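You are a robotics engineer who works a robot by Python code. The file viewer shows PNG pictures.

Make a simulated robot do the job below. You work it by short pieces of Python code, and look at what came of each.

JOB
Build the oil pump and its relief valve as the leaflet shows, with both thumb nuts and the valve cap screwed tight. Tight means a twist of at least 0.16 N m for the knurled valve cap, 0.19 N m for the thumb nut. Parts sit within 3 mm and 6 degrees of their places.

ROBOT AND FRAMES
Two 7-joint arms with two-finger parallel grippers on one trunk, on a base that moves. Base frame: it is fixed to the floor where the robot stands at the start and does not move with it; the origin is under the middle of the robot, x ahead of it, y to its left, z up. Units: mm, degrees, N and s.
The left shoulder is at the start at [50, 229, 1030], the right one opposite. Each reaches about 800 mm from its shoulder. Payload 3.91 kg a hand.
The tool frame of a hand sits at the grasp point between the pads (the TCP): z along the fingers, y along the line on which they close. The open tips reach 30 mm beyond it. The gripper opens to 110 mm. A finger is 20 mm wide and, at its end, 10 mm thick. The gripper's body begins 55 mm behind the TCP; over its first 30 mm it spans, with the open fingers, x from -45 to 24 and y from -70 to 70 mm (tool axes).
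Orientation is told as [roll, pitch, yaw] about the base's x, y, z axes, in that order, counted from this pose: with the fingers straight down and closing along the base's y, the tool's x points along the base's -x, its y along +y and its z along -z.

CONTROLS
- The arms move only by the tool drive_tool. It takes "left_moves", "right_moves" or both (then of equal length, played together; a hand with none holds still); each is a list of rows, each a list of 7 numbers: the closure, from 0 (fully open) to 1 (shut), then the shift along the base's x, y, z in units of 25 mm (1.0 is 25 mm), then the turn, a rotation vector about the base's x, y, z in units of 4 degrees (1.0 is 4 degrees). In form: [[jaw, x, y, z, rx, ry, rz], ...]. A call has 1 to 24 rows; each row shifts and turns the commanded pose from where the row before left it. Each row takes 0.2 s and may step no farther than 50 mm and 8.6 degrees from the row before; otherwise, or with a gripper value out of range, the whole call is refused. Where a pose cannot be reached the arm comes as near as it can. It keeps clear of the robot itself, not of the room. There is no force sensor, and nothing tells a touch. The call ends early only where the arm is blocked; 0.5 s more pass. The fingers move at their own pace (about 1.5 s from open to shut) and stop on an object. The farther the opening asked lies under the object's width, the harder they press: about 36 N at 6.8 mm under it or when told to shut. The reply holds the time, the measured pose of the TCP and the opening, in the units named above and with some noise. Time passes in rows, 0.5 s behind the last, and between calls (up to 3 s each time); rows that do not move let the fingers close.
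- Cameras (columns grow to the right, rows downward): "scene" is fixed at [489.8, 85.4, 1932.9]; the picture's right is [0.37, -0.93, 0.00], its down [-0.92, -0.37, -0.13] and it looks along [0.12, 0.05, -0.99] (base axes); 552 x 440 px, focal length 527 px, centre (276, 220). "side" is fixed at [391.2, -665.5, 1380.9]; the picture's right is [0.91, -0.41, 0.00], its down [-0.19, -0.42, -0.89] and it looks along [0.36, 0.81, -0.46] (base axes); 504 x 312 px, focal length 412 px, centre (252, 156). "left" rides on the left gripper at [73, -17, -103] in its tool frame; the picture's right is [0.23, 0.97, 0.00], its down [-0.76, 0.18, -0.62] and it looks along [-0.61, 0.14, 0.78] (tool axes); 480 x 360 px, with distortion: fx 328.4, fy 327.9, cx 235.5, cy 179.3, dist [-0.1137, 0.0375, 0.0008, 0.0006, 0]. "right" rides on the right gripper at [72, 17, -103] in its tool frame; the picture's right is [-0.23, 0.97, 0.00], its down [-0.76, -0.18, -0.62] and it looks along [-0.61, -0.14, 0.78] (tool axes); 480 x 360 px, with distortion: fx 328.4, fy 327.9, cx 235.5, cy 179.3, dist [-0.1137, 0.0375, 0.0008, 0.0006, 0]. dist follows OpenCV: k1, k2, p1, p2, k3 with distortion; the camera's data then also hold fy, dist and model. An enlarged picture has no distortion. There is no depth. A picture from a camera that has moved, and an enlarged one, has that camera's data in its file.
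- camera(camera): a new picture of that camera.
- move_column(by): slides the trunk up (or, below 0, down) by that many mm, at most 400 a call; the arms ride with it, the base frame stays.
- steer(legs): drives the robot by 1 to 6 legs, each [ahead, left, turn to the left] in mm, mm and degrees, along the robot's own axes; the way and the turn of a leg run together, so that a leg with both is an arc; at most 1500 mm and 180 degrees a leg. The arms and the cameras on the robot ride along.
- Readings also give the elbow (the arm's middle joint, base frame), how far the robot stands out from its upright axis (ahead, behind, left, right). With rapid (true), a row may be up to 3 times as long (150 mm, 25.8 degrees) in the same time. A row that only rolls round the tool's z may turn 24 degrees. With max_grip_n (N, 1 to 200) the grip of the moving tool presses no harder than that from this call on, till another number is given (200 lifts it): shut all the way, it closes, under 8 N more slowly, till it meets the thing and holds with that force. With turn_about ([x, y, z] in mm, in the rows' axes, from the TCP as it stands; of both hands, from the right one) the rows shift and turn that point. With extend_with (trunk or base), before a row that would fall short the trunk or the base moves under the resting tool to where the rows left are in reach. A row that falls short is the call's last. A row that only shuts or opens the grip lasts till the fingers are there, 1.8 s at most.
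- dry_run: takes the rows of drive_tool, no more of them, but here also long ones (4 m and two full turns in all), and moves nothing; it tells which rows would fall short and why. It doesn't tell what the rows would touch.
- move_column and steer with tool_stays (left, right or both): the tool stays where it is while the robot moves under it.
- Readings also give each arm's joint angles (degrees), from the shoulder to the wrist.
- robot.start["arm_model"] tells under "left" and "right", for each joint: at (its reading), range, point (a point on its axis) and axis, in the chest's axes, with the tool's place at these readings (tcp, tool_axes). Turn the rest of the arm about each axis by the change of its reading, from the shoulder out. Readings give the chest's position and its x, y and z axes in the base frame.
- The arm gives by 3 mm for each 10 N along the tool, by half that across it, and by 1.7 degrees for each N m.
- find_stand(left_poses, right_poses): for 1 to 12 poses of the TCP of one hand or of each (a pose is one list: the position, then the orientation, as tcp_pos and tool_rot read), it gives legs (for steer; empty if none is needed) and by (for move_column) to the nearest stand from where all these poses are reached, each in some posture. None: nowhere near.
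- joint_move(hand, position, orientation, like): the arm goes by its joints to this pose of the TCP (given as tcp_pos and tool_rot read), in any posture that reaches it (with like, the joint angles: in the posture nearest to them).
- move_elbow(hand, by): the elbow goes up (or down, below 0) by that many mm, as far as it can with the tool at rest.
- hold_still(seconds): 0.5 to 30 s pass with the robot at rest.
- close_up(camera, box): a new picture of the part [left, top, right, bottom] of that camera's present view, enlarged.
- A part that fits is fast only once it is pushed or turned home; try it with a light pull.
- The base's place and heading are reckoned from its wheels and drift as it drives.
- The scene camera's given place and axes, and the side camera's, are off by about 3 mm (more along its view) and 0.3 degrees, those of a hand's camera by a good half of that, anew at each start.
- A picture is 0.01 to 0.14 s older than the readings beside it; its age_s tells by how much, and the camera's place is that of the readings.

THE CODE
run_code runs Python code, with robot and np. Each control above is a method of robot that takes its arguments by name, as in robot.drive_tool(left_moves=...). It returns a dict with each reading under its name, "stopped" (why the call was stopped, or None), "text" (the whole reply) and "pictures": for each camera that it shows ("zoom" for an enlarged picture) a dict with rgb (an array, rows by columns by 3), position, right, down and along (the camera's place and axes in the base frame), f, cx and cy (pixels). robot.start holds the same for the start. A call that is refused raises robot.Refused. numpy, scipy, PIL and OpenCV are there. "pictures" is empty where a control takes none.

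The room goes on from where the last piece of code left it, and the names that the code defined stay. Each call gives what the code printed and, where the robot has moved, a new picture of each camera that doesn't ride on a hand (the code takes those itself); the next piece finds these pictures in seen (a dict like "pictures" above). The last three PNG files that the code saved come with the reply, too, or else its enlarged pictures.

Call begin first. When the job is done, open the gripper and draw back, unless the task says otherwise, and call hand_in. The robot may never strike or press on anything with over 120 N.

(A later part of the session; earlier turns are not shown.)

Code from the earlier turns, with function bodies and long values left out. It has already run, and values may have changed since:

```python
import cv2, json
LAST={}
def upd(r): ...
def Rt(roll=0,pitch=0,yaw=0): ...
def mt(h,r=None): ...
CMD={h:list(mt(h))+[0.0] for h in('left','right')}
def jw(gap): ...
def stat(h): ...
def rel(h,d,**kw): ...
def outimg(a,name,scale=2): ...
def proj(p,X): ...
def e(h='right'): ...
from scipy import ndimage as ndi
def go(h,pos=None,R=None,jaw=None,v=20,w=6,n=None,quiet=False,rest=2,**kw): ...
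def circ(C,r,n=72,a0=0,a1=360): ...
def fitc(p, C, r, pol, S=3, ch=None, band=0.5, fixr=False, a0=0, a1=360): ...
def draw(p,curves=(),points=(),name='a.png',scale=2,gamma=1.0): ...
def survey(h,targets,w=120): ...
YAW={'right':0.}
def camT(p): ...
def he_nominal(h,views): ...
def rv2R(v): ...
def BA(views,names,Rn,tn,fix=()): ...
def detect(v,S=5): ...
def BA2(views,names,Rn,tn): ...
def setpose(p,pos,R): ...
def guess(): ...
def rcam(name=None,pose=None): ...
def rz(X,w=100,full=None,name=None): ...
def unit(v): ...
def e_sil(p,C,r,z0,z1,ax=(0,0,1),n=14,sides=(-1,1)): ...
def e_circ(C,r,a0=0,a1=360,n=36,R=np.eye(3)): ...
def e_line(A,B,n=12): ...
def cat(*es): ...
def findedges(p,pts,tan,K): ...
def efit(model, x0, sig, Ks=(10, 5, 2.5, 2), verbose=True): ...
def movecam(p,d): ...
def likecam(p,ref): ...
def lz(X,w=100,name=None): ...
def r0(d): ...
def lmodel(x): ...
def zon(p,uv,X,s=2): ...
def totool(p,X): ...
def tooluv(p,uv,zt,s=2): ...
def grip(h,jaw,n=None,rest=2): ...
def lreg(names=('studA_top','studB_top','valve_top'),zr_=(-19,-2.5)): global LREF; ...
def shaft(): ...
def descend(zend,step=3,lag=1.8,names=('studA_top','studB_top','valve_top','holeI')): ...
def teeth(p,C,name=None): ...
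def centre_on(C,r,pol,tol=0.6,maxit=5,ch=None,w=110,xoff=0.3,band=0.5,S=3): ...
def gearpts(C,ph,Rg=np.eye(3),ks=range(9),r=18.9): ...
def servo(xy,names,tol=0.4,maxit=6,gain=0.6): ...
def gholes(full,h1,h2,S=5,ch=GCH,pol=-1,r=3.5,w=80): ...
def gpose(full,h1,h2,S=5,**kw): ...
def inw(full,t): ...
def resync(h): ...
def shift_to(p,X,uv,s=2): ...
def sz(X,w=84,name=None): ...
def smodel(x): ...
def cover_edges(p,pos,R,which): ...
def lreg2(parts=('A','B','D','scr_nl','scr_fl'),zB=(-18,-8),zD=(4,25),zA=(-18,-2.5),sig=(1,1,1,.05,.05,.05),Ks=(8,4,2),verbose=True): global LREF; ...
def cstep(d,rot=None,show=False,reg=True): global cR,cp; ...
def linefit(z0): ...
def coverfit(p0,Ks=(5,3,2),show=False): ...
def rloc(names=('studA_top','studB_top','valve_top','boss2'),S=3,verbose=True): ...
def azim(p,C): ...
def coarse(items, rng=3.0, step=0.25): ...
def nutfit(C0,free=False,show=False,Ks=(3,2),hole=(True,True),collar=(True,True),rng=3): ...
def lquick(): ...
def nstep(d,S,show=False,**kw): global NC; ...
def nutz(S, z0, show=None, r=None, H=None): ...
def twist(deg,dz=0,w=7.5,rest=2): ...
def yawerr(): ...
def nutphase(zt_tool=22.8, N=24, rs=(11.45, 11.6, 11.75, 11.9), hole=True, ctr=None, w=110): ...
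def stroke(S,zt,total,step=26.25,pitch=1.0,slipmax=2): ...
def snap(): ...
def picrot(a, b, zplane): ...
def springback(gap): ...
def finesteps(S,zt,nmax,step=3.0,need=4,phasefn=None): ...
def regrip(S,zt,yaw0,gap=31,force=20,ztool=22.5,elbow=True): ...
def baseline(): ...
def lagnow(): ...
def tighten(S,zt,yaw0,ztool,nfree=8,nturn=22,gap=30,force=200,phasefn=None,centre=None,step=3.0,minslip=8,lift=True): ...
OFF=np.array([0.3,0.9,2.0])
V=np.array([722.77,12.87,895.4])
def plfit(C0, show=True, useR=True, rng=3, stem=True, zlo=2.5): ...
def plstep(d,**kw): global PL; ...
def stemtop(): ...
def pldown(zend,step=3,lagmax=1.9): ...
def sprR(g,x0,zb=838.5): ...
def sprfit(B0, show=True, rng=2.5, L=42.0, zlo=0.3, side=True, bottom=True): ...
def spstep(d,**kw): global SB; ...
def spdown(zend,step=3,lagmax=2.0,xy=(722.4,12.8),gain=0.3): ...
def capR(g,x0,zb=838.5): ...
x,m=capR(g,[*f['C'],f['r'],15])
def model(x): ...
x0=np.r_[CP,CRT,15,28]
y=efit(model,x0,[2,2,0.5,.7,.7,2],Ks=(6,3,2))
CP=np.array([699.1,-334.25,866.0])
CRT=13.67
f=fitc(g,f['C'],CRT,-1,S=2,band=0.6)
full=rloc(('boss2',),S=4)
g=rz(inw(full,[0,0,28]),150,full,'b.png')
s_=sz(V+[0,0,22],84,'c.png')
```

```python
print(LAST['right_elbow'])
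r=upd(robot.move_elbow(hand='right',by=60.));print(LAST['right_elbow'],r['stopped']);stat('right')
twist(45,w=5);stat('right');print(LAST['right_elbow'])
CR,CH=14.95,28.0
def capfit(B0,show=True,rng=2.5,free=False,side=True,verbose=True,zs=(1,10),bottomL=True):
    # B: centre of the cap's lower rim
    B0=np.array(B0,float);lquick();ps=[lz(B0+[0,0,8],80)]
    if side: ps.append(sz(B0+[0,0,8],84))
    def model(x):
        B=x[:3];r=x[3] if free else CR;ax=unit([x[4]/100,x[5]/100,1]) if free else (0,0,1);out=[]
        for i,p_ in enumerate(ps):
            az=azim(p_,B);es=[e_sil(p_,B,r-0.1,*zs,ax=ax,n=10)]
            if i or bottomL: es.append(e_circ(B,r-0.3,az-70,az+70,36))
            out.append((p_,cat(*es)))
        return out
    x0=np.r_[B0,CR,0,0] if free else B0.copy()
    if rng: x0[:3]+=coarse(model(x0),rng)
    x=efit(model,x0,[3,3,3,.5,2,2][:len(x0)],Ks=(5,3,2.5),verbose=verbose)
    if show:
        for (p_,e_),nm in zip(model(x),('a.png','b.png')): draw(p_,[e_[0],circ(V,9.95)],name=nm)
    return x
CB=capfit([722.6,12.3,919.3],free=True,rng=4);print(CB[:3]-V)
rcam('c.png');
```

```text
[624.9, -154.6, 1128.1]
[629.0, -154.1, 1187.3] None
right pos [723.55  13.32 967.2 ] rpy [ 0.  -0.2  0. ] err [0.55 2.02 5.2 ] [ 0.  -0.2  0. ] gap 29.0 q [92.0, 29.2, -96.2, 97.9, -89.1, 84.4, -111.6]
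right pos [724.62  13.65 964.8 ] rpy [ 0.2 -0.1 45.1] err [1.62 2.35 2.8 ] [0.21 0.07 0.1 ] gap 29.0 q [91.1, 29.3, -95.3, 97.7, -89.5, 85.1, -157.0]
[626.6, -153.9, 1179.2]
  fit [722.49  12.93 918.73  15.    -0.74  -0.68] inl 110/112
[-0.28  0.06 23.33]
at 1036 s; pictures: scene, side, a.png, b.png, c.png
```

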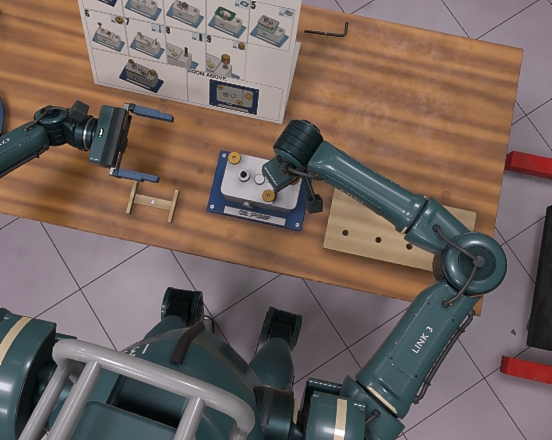

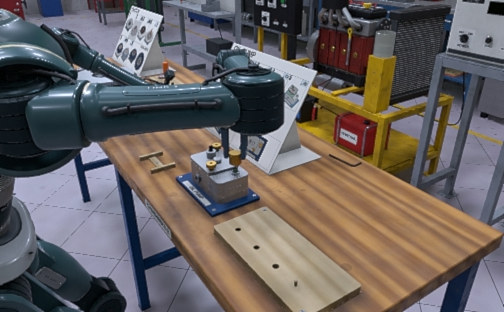

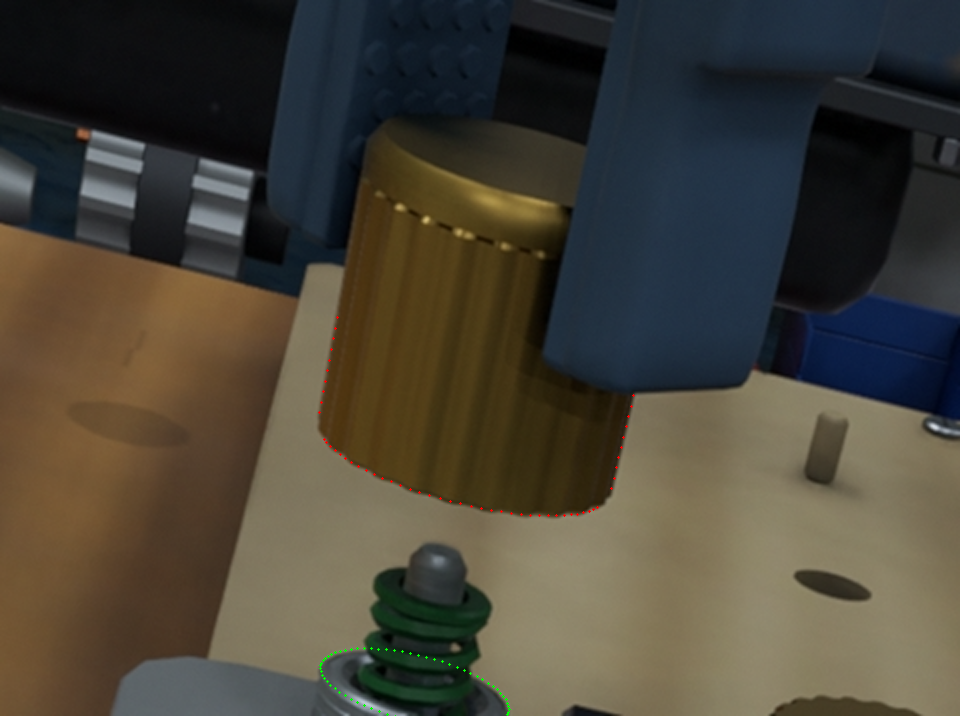

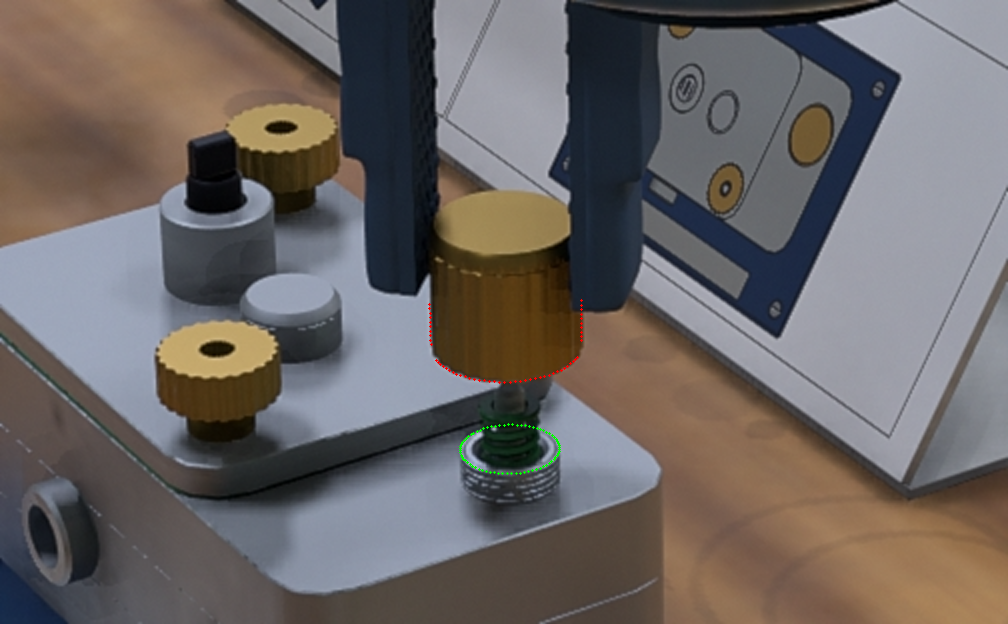

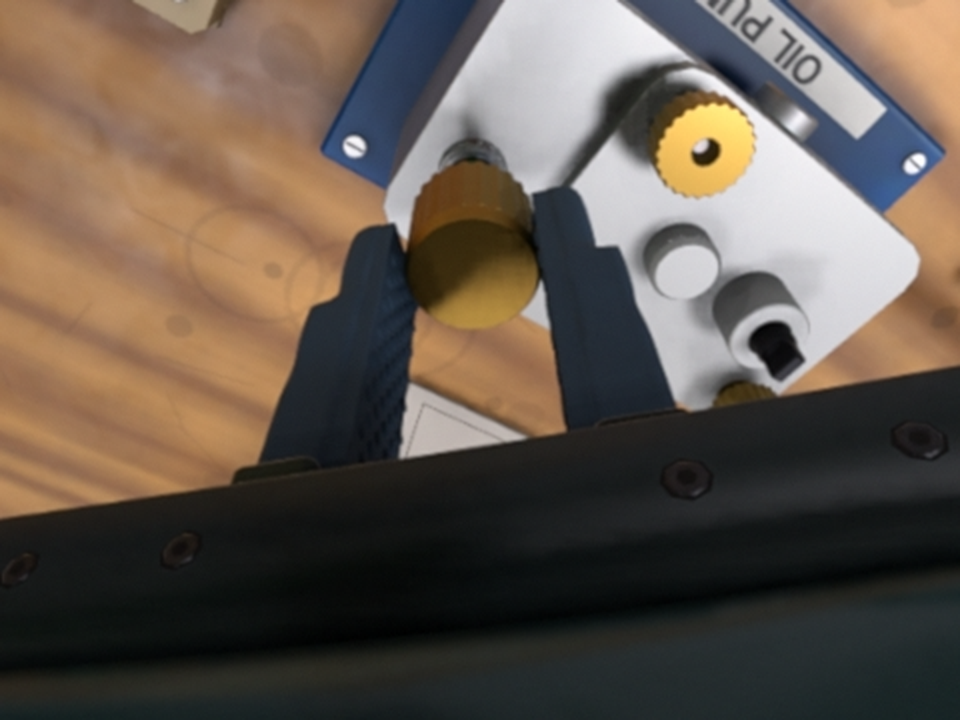

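```python
def capstep(d,**kw):
    global CB
    d=np.array(d,float);rel('right',d,v=2,quiet=True);CB=capfit(CB[:3]+d,verbose=False,**kw)
    print('  off boss top',CB[:3]-V,'cmd',CMD['right'][0],'bottom-cmd %.2f'%(CB[2]-CMD['right'][0][2]),'err',e()-OFF)
for dz in (-7,-5,-4,-3,-2):
    d=(V-CB[:3])[:2]
    capstep([*(0.4*d),dz],show=(dz==-2))
    if CB[2]-CMD['right'][0][2]>-41: print('lag');break
```

```text
off boss top [ 0.5  -0.82 16.13] cmd [723.11  11.28 955.  ] bottom-cmd -43.47 err [1.53 1.52 1.6 ]
  off boss top [ 0.03  1.27 11.11] cmd [722.91  11.61 950.  ] bottom-cmd -43.49 err [0.92 2.44 1.1 ]
  off boss top [-0.91 -0.28  6.91] cmd [722.9  11.1 946. ] bottom-cmd -43.69 err [0.16 0.14 1.1 ]
  off boss top [-0.75 -0.    3.85] cmd [723.26  11.21 943.  ] bottom-cmd -43.75 err [-1.31  1.93  0.8 ]
  off boss top [0.01 0.03 1.96] cmd [723.56  11.22 941.  ] bottom-cmd -43.64 err [0.02 0.74 2.  ]
at 1041 s; pictures: scene, side, a.png, b.png
```

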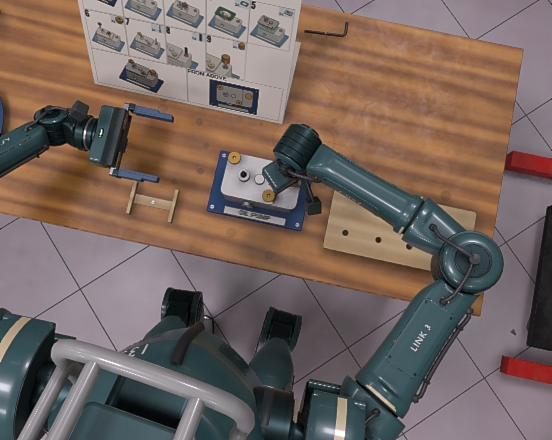

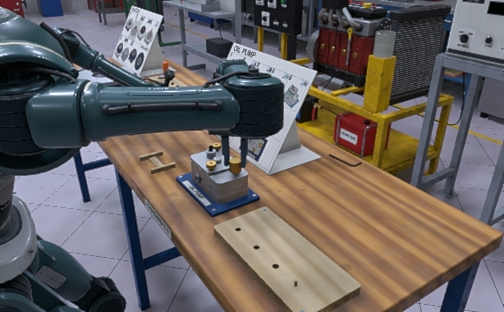

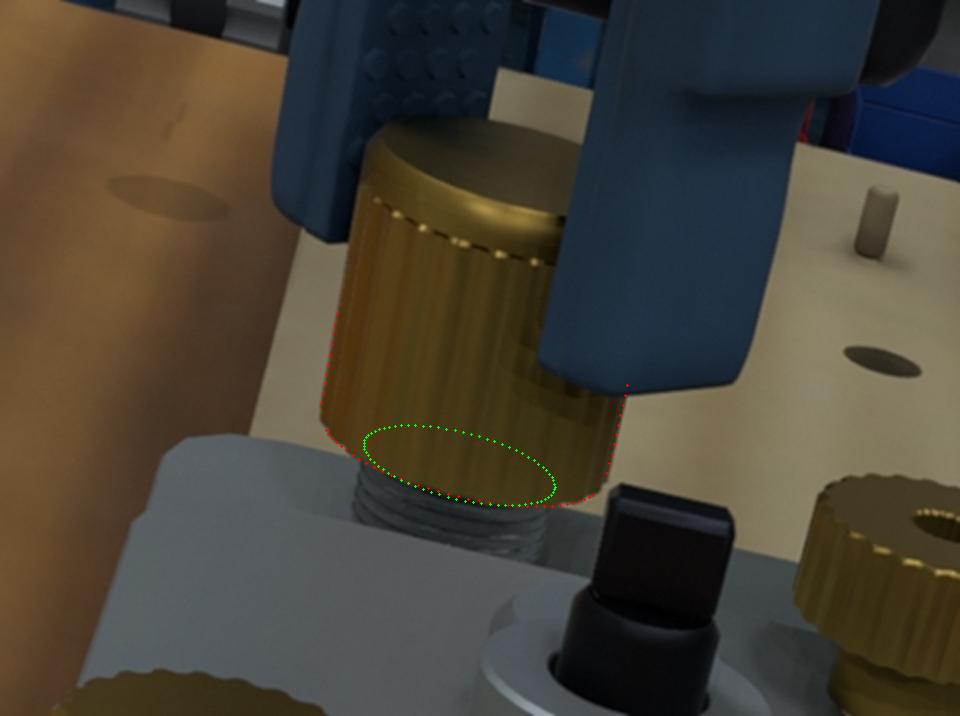

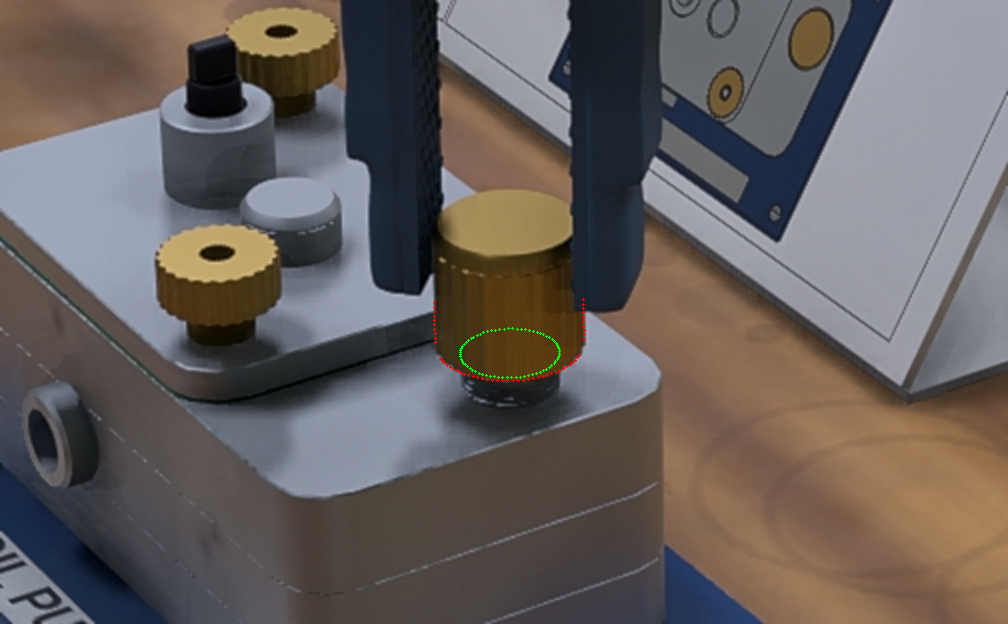

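```python
for i in range(6):
    d=(V-CB[:3])[:2]
    capstep([*(0.2*d),-1.5],show=True,rng=2,zs=(2,11))
    if CB[2]-CMD['right'][0][2]>-41.3: print('lag');break
```

```text
off boss top [ 0.24 -1.25  0.65] cmd [723.56  11.21 939.5 ] bottom-cmd -43.45 err [ 0.82 -0.5   2.2 ]
  off boss top [ 0.26 -1.22 -0.57] cmd [723.51  11.46 938.  ] bottom-cmd -43.17 err [ 1.15 -0.9   1.7 ]
  off boss top [ 0.14 -0.14 -1.2 ] cmd [723.46  11.7  936.5 ] bottom-cmd -42.30 err [-0.78  0.92  3.4 ]
  off boss top [ 0.02  0.24 -2.92] cmd [723.43  11.73 935.  ] bottom-cmd -42.52 err [0.26 0.31 2.  ]
  off boss top [ 0.07  0.16 -2.89] cmd [723.43  11.68 933.5 ] bottom-cmd -40.99 err [0.27 0.36 3.5 ]
lag
at 1044 s; pictures: scene, side, a.png, b.png
```

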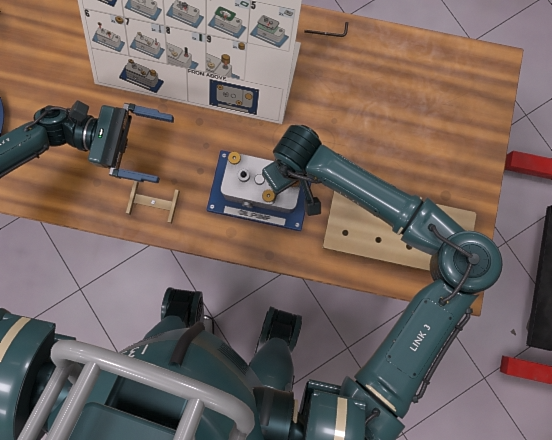

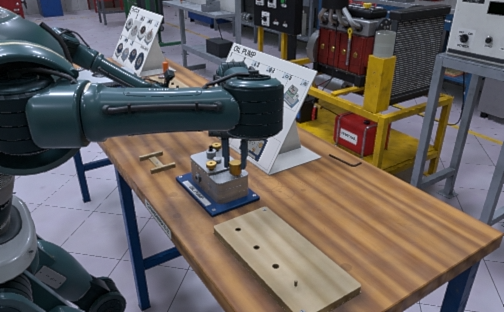

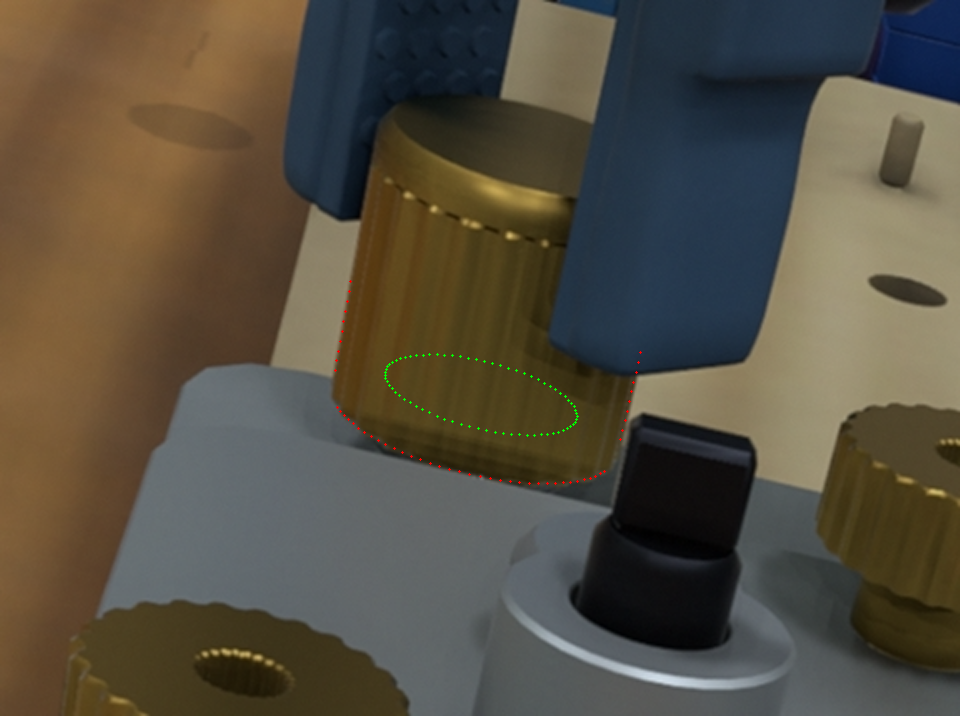

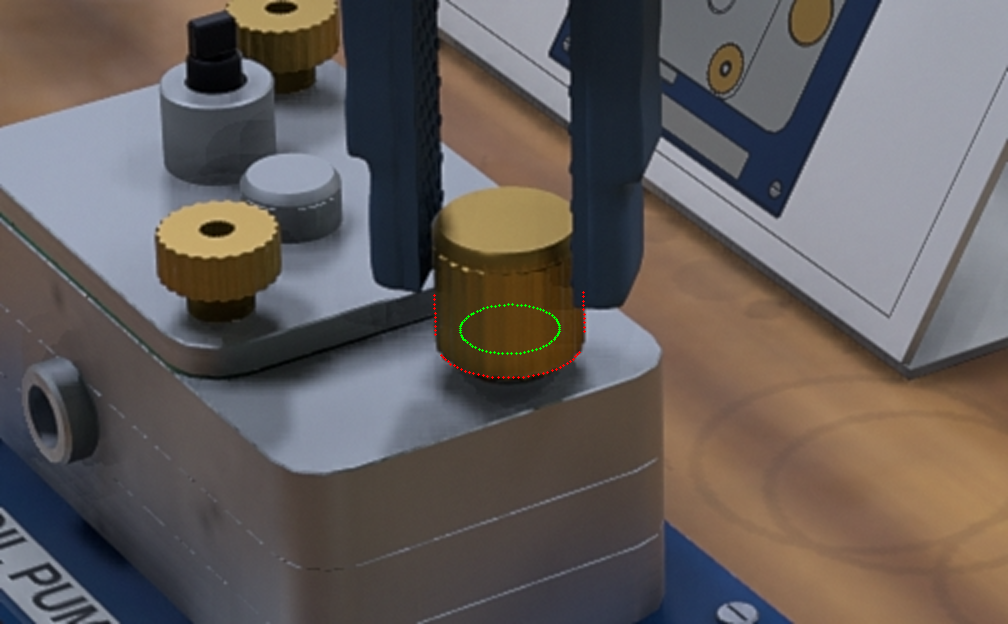

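```python
def unwrap(g,t,z0=1.5,z1=29,a0=-70,a1=70,r=14.7):
    pos,R=g['pose'];a=np.radians(np.arange(a0,a1,0.25));zs=np.arange(z0,z1,0.1)
    pts=np.stack([t[0]+r*np.cos(a)[None]+0*zs[:,None],t[1]+r*np.sin(a)[None]+0*zs[:,None],t[2]+zs[:,None]+0*a[None]],-1).reshape(-1,3)
    uv=proj(g,pos+pts@R.T).reshape(len(zs),len(a),2).astype(np.float32)
    return cv2.remap(g['rgb'],uv[...,0],uv[...,1],cv2.INTER_LINEAR),np.degrees(a),zs
CT=np.array([0.4,0.1,16.2])
def captop(full=None,t0=None):
    full=full or rcam();t0=CT if t0 is None else t0
    g=rz(inw(full,t0+[0,0,12]),150,full);pos,R=g['pose']
    def model(x): return [(g,e_circ(pos+R@[x[0],x[1],t0[2]],x[2],n=60,R=R))]
    x=efit(model,[t0[0],t0[1],CRT],[2,2,.3],Ks=(12,6,3),verbose=False)
    return np.array([x[0],x[1],t0[2]]),x[2],g
t,r,g=captop();print(t,r)
U,a,zs=unwrap(g,t);outimg(U,'a.png');draw(g,[circ(inw(g,t),r)],name='b.png')
pr=U[40:250].astype(float).mean((0,2));pr-=ndi.gaussian_filter1d(pr,40)
print([(N,round(abs(np.sum(pr*np.exp(1j*N*np.radians(a))))/len(a),2)) for N in range(18,52,2)])
```

```text
[ 0.38  0.17 16.2 ] 13.643686132911814
[(18, np.float64(0.6)), (20, np.float64(0.51)), (22, np.float64(1.19)), (24, np.float64(0.96)), (26, np.float64(0.37)), (28, np.float64(0.18)), (30, np.float64(0.51)), (32, np.float64(0.24)), (34, np.float64(0.14)), (36, np.float64(0.38)), (38, np.float64(0.15)), (40, np.float64(0.14)), (42, np.float64(0.19)), (44, np.float64(0.12)), (46, np.float64(0.42)), (48, np.float64(0.16)), (50, np.float64(0.13))]
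at 1044 s; pictures: a.png, b.png
```

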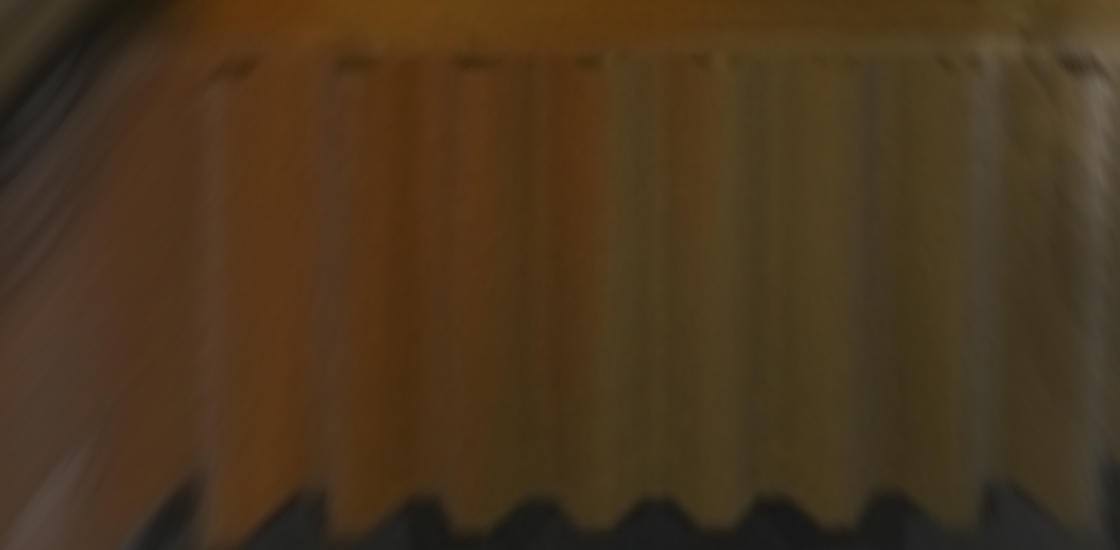

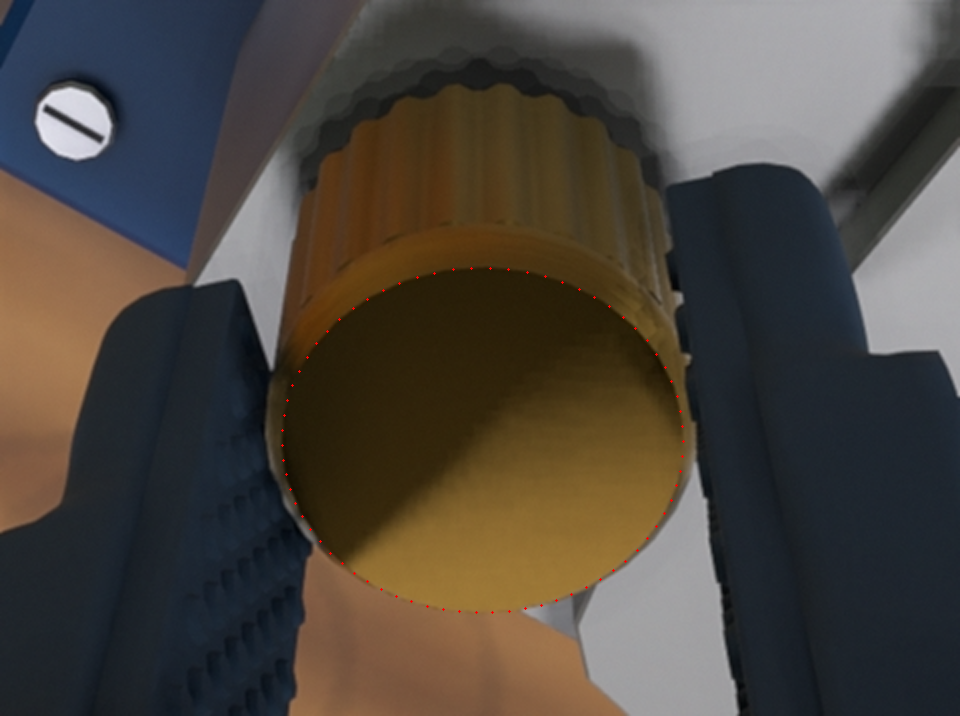

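```python
def capphase(t0=None):
    t,r,g=captop(t0=t0)
    U,a,zs=unwrap(g,t,z0=21,z1=34,a0=-24.5,a1=50.5)
    U=U.astype(float);ch=(U[...,0]-U[...,2])/(U.sum(2)+30);ch=ndi.gaussian_filter(ch,(2,2))
    hi=ch[:15].mean(0);lo=ch[-15:].mean(0);m=np.clip((ch-lo)/(hi-lo+1e-6),0,1);zb=zs[0]+0.1*(m>0.5).sum(0)
    A=np.stack([np.ones_like(a),a,a*a,np.cos(np.radians(24*a)),np.sin(np.radians(24*a))],1);c=np.linalg.lstsq(A,zb,rcond=None)[0]
    return (np.degrees(np.arctan2(c[4],c[3]))/24)%15,float(np.hypot(c[3],c[4])),np.r_[t[:2],r,zb.mean()],g
print(capphase()[:3])
def capz(z0,show=None):
    # height of the cap's lower rim from the side camera (axis taken as the boss's)
    s_=sz([V[0],V[1],z0+8],84);az=azim(s_,V)
    def model(x): return [(s_,e_circ([V[0],V[1],x[0]],CR-0.3,az-55,az+55,40))]
    x=efit(model,[z0],[1.5],Ks=(6,3,2.5),verbose=False)
    if show: draw(s_,[model(x)[0][1][0]],name=show)
    return x[0]
ZC=capz(892.5);print(ZC)
def cstroke(total,step=26.25,pitch=1.5,slipmax=1):
    global ZC
    ph0=capphase()[0];n=int(round(total/step));slips=0
    for i in range(n):
        twist(-step,-pitch*step/360);ZC=capz(ZC-pitch*step/360,'a.png');ph=capphase();d=(ph[0]-ph0+7.5)%15-7.5;ph0=ph[0]
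        print('%.0f z %.2f rim-cmd %.1f'%(YAW['right'],ZC,ZC-CMD['right'][0][2]),'err',e()-OFF,yawerr(),'dph %.2f amp %.2f'%(d,ph[1]),ph[2],LAST['right_joint angles'][6],LAST['right_finger_gap'])
        if abs(d)>2: slips+=1
        if slips>=slipmax or yawerr()[2]>1.3: print('SLIP/TIGHT');break
    outimg(ph[3]['rgb'],'b.png');return slips
cstroke(105)
```

```text
(np.float64(4.497422405280571), 0.8395595912443733, array([ 0.38,  0.17, 13.64, 27.25]))
892.5906324241704
19 z 892.44 rim-cmd -40.9 err [0.12 0.69 3.41] [ 0.22 -0.03  0.05] dph -0.07 amp 0.75 [ 0.42  0.18 13.65 27.14] -130.8 29.0
-8 z 892.31 rim-cmd -41.0 err [-0.55  1.51  4.82] [ 0.07 -0.21  0.2 ] dph -0.36 amp 0.73 [ 0.41  0.14 13.68 26.99] -104.5 29.0
-34 z 892.20 rim-cmd -41.0 err [-0.4   1.79  4.83] [ 0.31 -0.08  0.15] dph 0.14 amp 0.84 [ 0.44  0.19 13.66 26.66] -78.2 29.0
-60 z 892.14 rim-cmd -40.9 err [-0.17  1.95  4.84] [ 0.24 -0.21  0.3 ] dph 0.61 amp 0.83 [ 0.43  0.13 13.66 26.75] -52.1 29.0
at 1050 s; pictures: scene, side, a.png, b.png
```

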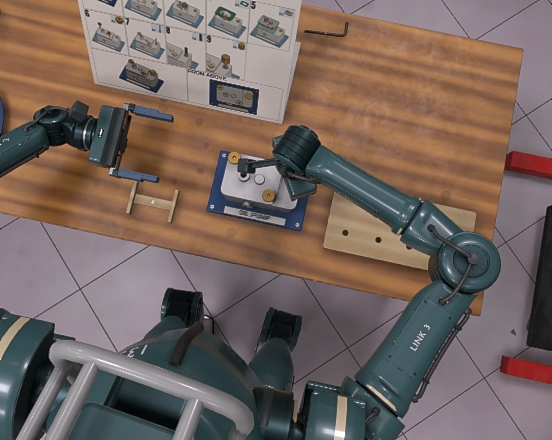

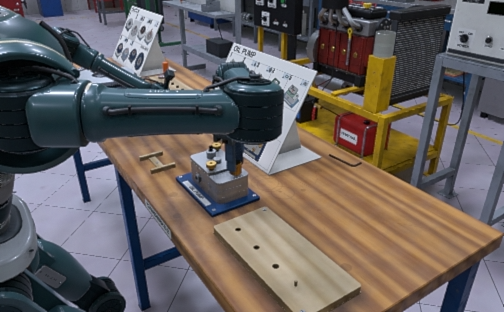

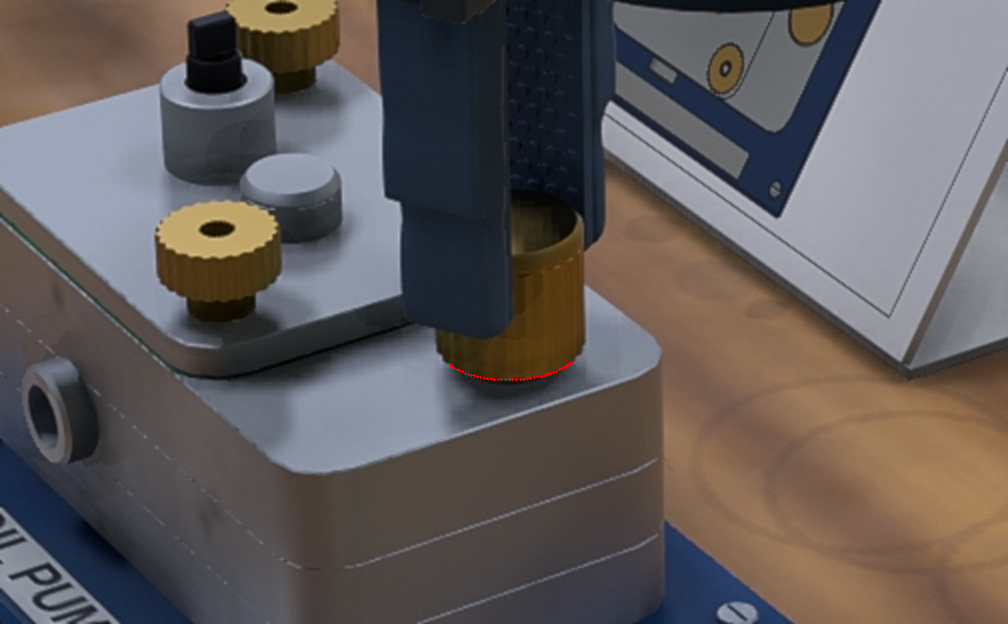

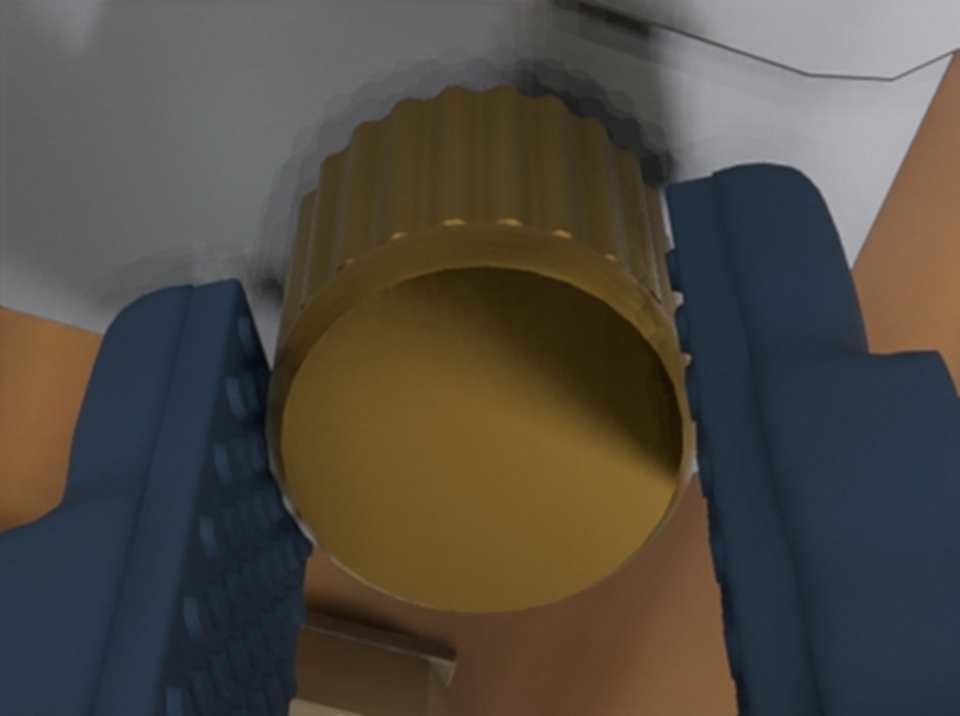

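```python
cstroke(210);print(LAST['right_elbow'])
```

```text
-86 z 892.02 rim-cmd -40.9 err [1.09 1.64 4.05] [ 0.41 -0.07  0.25] dph 0.35 amp 0.73 [ 0.44  0.13 13.68 26.64] -25.9 29.0
-112 z 892.03 rim-cmd -40.8 err [1.29 1.6  4.06] [ 0.2 -0.3  0.2] dph -0.38 amp 0.69 [ 0.52  0.15 13.65 26.5 ] 0.5 29.0
-139 z 891.85 rim-cmd -40.9 err [1.57 1.46 4.07] [ 0.2  -0.23 -0.15] dph -0.49 amp 0.74 [ 0.42  0.17 13.77 26.74] 26.9 29.0
-165 z 891.79 rim-cmd -40.8 err [1.04 0.13 4.77] [ 0.15 -0.17  0.  ] dph 0.33 amp 0.85 [ 0.45  0.16 13.71 26.67] 53.2 29.0
-191 z 891.67 rim-cmd -40.8 err [ 1.09 -0.19  4.78] [-0.04 -0.2  -0.15] dph 0.05 amp 0.84 [ 0.42  0.17 13.72 26.81] 79.6 29.0
-218 z 891.56 rim-cmd -40.9 err [0.35 0.24 5.39] [ 0.02 -0.14  0.1 ] dph 0.66 amp 0.77 [ 0.48  0.09 13.66 26.85] 105.5 29.0
-244 z 891.40 rim-cmd -40.9 err [0.14 0.18 5.4 ] [-0.09 -0.27 -0.05] dph 0.16 amp 0.70 [ 0.42  0.07 13.71 27.1 ] 132.1 29.0
-270 z 891.35 rim-cmd -40.8 err [0.02 0.09 5.31] [-0.  -0.1 -0. ] dph -0.34 amp 0.76 [ 0.45  0.09 13.68 27.12] 158.1 29.0
[630.7, -155.3, 1158.4]
at 1060 s; pictures: scene, side, a.png, b.png
```

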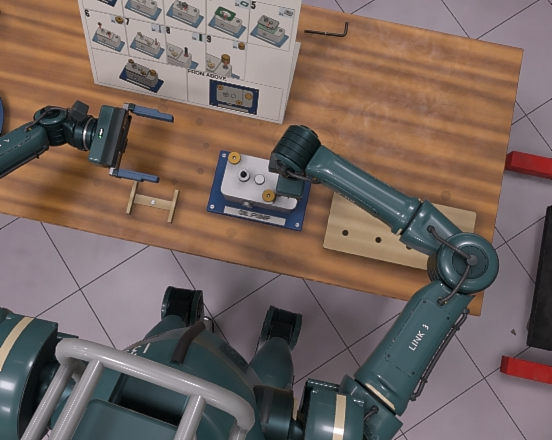

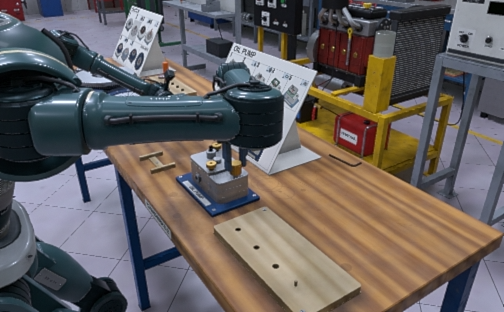

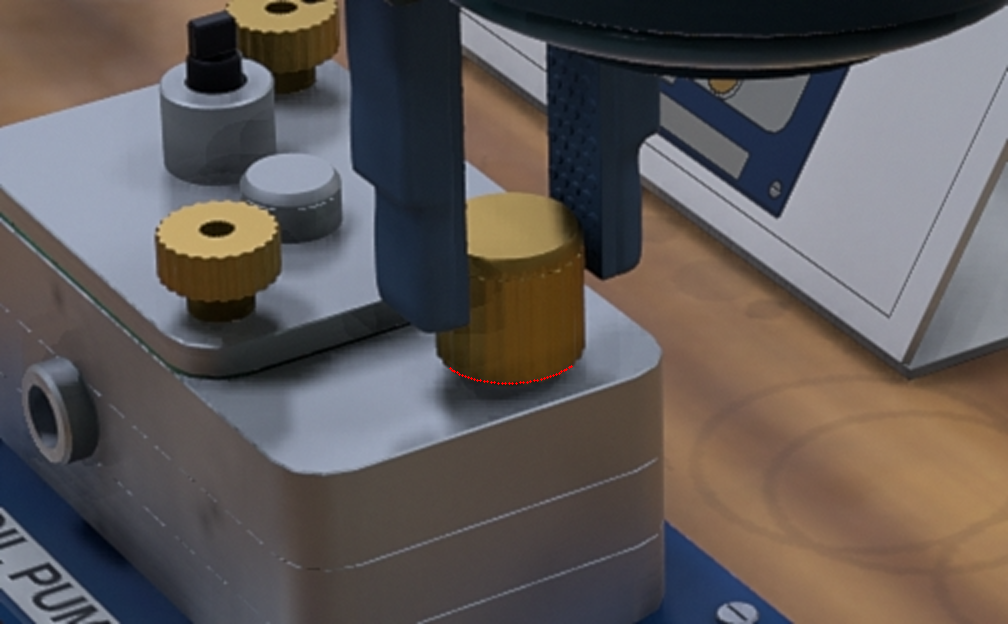

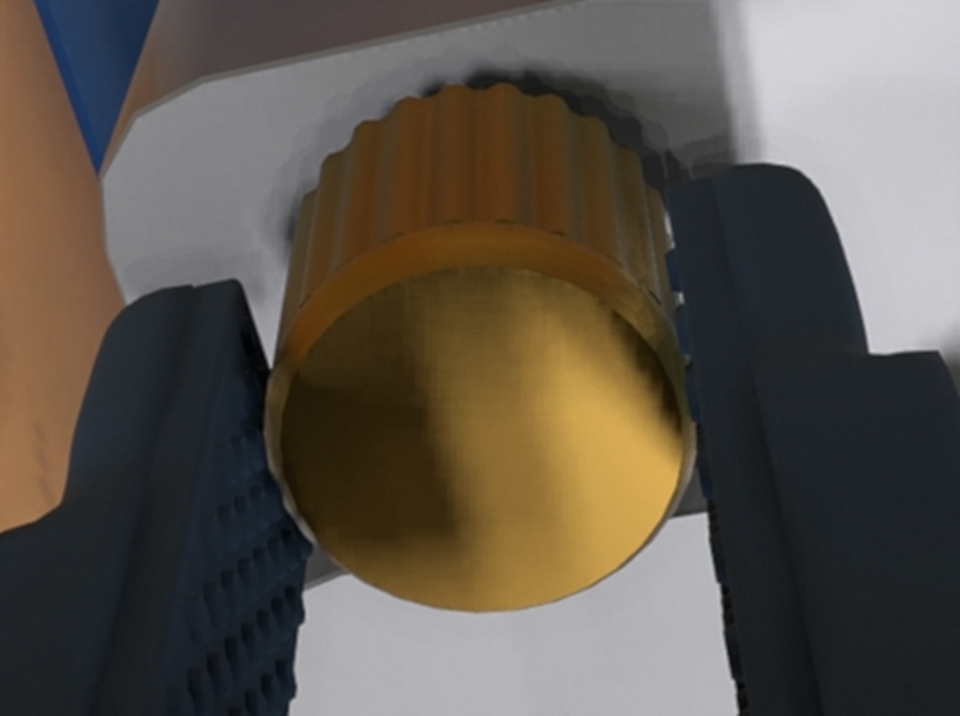

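```python
CRT=13.68
def capin(t0=None):
    # cap's top centre in the tool frame, depth from its known radius
    full=rcam();pos,R=full['pose']
    if t0 is None: t0=totool(full,[V[0],V[1],ZC+27.7])
    t0=np.array(t0,float);g=rz(inw(full,t0+[0,0,12]),150,full)
    f=fitc(g,inw(full,t0),CRT,0,S=4,band=0.6);t0=totool(g,f['C'])
    def model(x): return [(g,e_circ(pos+R@x,CRT,n=72,R=R))]
    x=efit(model,t0,[2,2,2],Ks=(8,4,3),verbose=False);draw(g,[model(x)[0][1][0]],name='c.png')
    return x,g
print(capin([0.4,0.1,16.2])[0],'reading z - rim',mt('right')[0][2]-ZC)
def capcentre(zt=16.0,tol=(0.8,0.4,0.8),maxit=6):
    t0=None
    for i in range(maxit):
        t,g=capin(t0);d=t-[0,0,zt];print('   cap in tool',t)
        if np.all(np.abs(d)<tol) or i==maxit-1: break
        dw=g['pose'][1]@d*0.7;dw[2]=np.clip(dw[2],-2,2);rel('right',dw,quiet=True);t0=t-0.7*d
    return t
def capregrip(yaw0=45,force=30,relieve=0):
    global CT
    if relieve: rel('right',[0,0,relieve],v=1.5,quiet=True)
    grip('right',jw(44),rest=2)
    twist(yaw0-YAW['right'],w=8.4);go('right',R=Rt(yaw=YAW['right']),quiet=True)
    ez=LAST['right_elbow'][2]
    if ez<1160:
        r=upd(robot.move_elbow(hand='right',by=float(1190-ez)));print('elbow',ez,'->',LAST['right_elbow'][2],r['stopped'],e()-OFF)
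    t=capcentre()
    grip('right',1.0,force,rest=4);CT=capin(t)[0];print('held',CT)
rel('right',[0,0,2.3],v=1.5,quiet=True)
grip('right',jw(44),rest=2)
print('z after release',capz(ZC,'a.png'));print(capin()[0]);stat('right')
```

```text
[ 0.43  0.09 16.24] reading z - rim 48.145014627232854
gap 44.2
z after release 891.357971137256
[ 0.32 -0.8  17.06]
right pos [724.34  13.19 939.1 ] rpy [-0.1  0.1 90. ] err [0.91 1.5  4.61] [-0.1 -0.1  0. ] gap 44.2 q [87.9, 29.1, -94.5, 97.4, -92.6, 84.8, 158.3]
at 1062 s; pictures: scene, side, a.png, c.png
```

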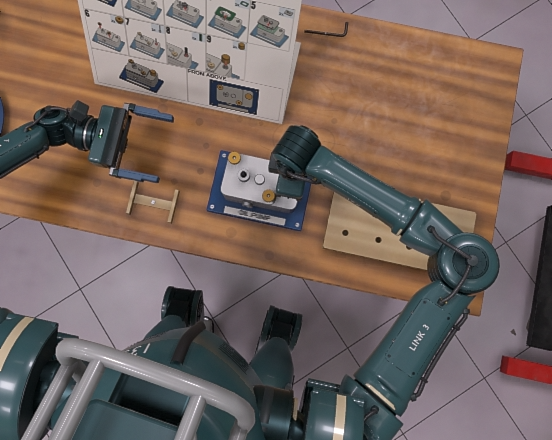

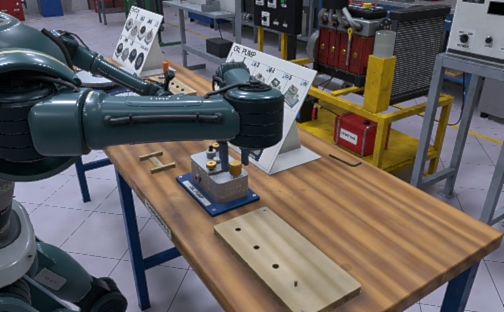

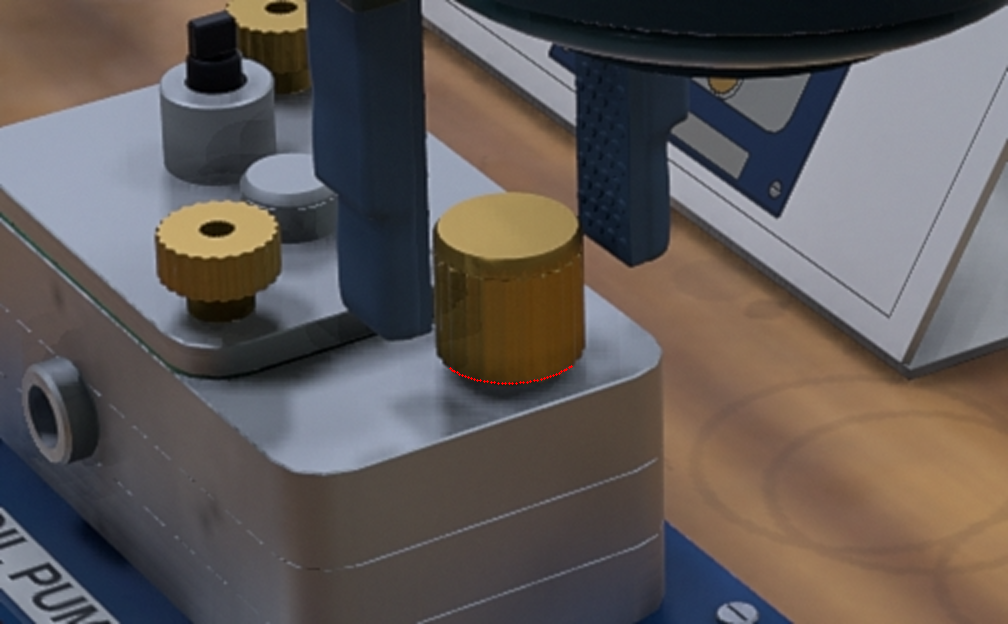

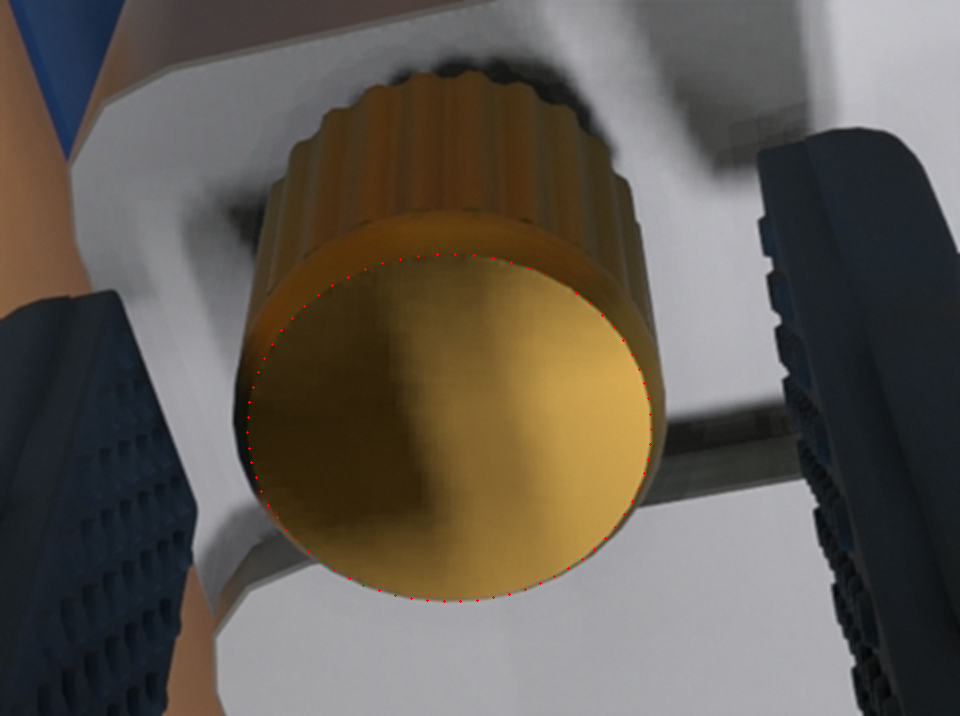

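```python
capregrip(45,30)
print(capz(ZC))
cstroke(315)
```

```text
gap 44.2
   cap in tool [ 0.29  0.65 16.46]
   cap in tool [ 0.8  -0.23 16.55]
gap 29.2
held [ 0.76  0.14 16.66]
891.3669709891361
19 z 891.22 rim-cmd -42.8 err [0.01 0.1  1.44] [ 0.38 -0.19  0.25] dph -0.58 amp 0.74 [ 0.78  0.18 13.66 27.31] -130.7 29.2
-8 z 891.11 rim-cmd -42.8 err [0.14 0.28 1.45] [0.31 0.06 0.2 ] dph -0.28 amp 0.79 [ 0.79  0.13 13.7  26.82] -104.7 29.2
-34 z 891.01 rim-cmd -42.8 err [0.06 0.39 1.46] [ 0.22 -0.03  0.15] dph 0.37 amp 0.85 [ 0.8   0.16 13.69 26.55] -78.3 29.2
-60 z 890.85 rim-cmd -42.9 err [0.18 0.48 1.47] [ 0.27 -0.07  0.4 ] dph 0.49 amp 0.83 [ 0.76  0.1  13.69 26.77] -52.1 29.2
-86 z 890.79 rim-cmd -42.8 err [0.54 0.82 2.28] [ 0.01 -0.2   0.15] dph -0.08 amp 0.78 [ 0.74  0.12 13.68 26.9 ] -25.5 29.2
-112 z 890.67 rim-cmd -42.8 err [0.64 0.8  2.29] [ 0.11 -0.26  0.1 ] dph -0.17 amp 0.65 [ 0.85  0.13 13.67 26.52] 0.7 29.2
-139 z 890.53 rim-cmd -42.9 err [0.72 0.69 2.3 ] [ 0.26 -0.3   0.05] dph -1.04 amp 0.73 [ 0.76  0.19 13.77 26.71] 27.0 29.2
-165 z 890.48 rim-cmd -42.8 err [0.8  0.57 2.31] [ 0.08 -0.29 -0.  ] dph 0.26 amp 0.85 [ 0.82  0.16 13.71 26.65] 53.2 29.0
-191 z 890.31 rim-cmd -42.9 err [0.69 0.49 2.32] [ 0.24 -0.35 -0.05] dph -0.47 amp 0.86 [ 0.84  0.25 13.78 26.66] 79.5 29.0
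-218 z 890.19 rim-cmd -42.9 err [0.78 0.47 2.43] [ 0.22 -0.04  0.5 ] dph 0.12 amp 0.82 [ 0.92  0.12 13.65 26.94] 105.1 29.0
-244 z 890.08 rim-cmd -42.9 err [0.67 0.39 2.44] [ 0.13 -0.05  0.05] dph 0.15 amp 0.74 [ 0.91  0.09 13.67 27.14] 131.7 29.0
-270 z 890.06 rim-cmd -42.8 err [1.21 0.6  1.55] [0.3 0.  0.1] dph -0.39 amp 0.69 [ 0.95  0.12 13.64 27.31] 157.7 29.0
at 1091 s; pictures: scene, side, c.png, a.png, b.png
```

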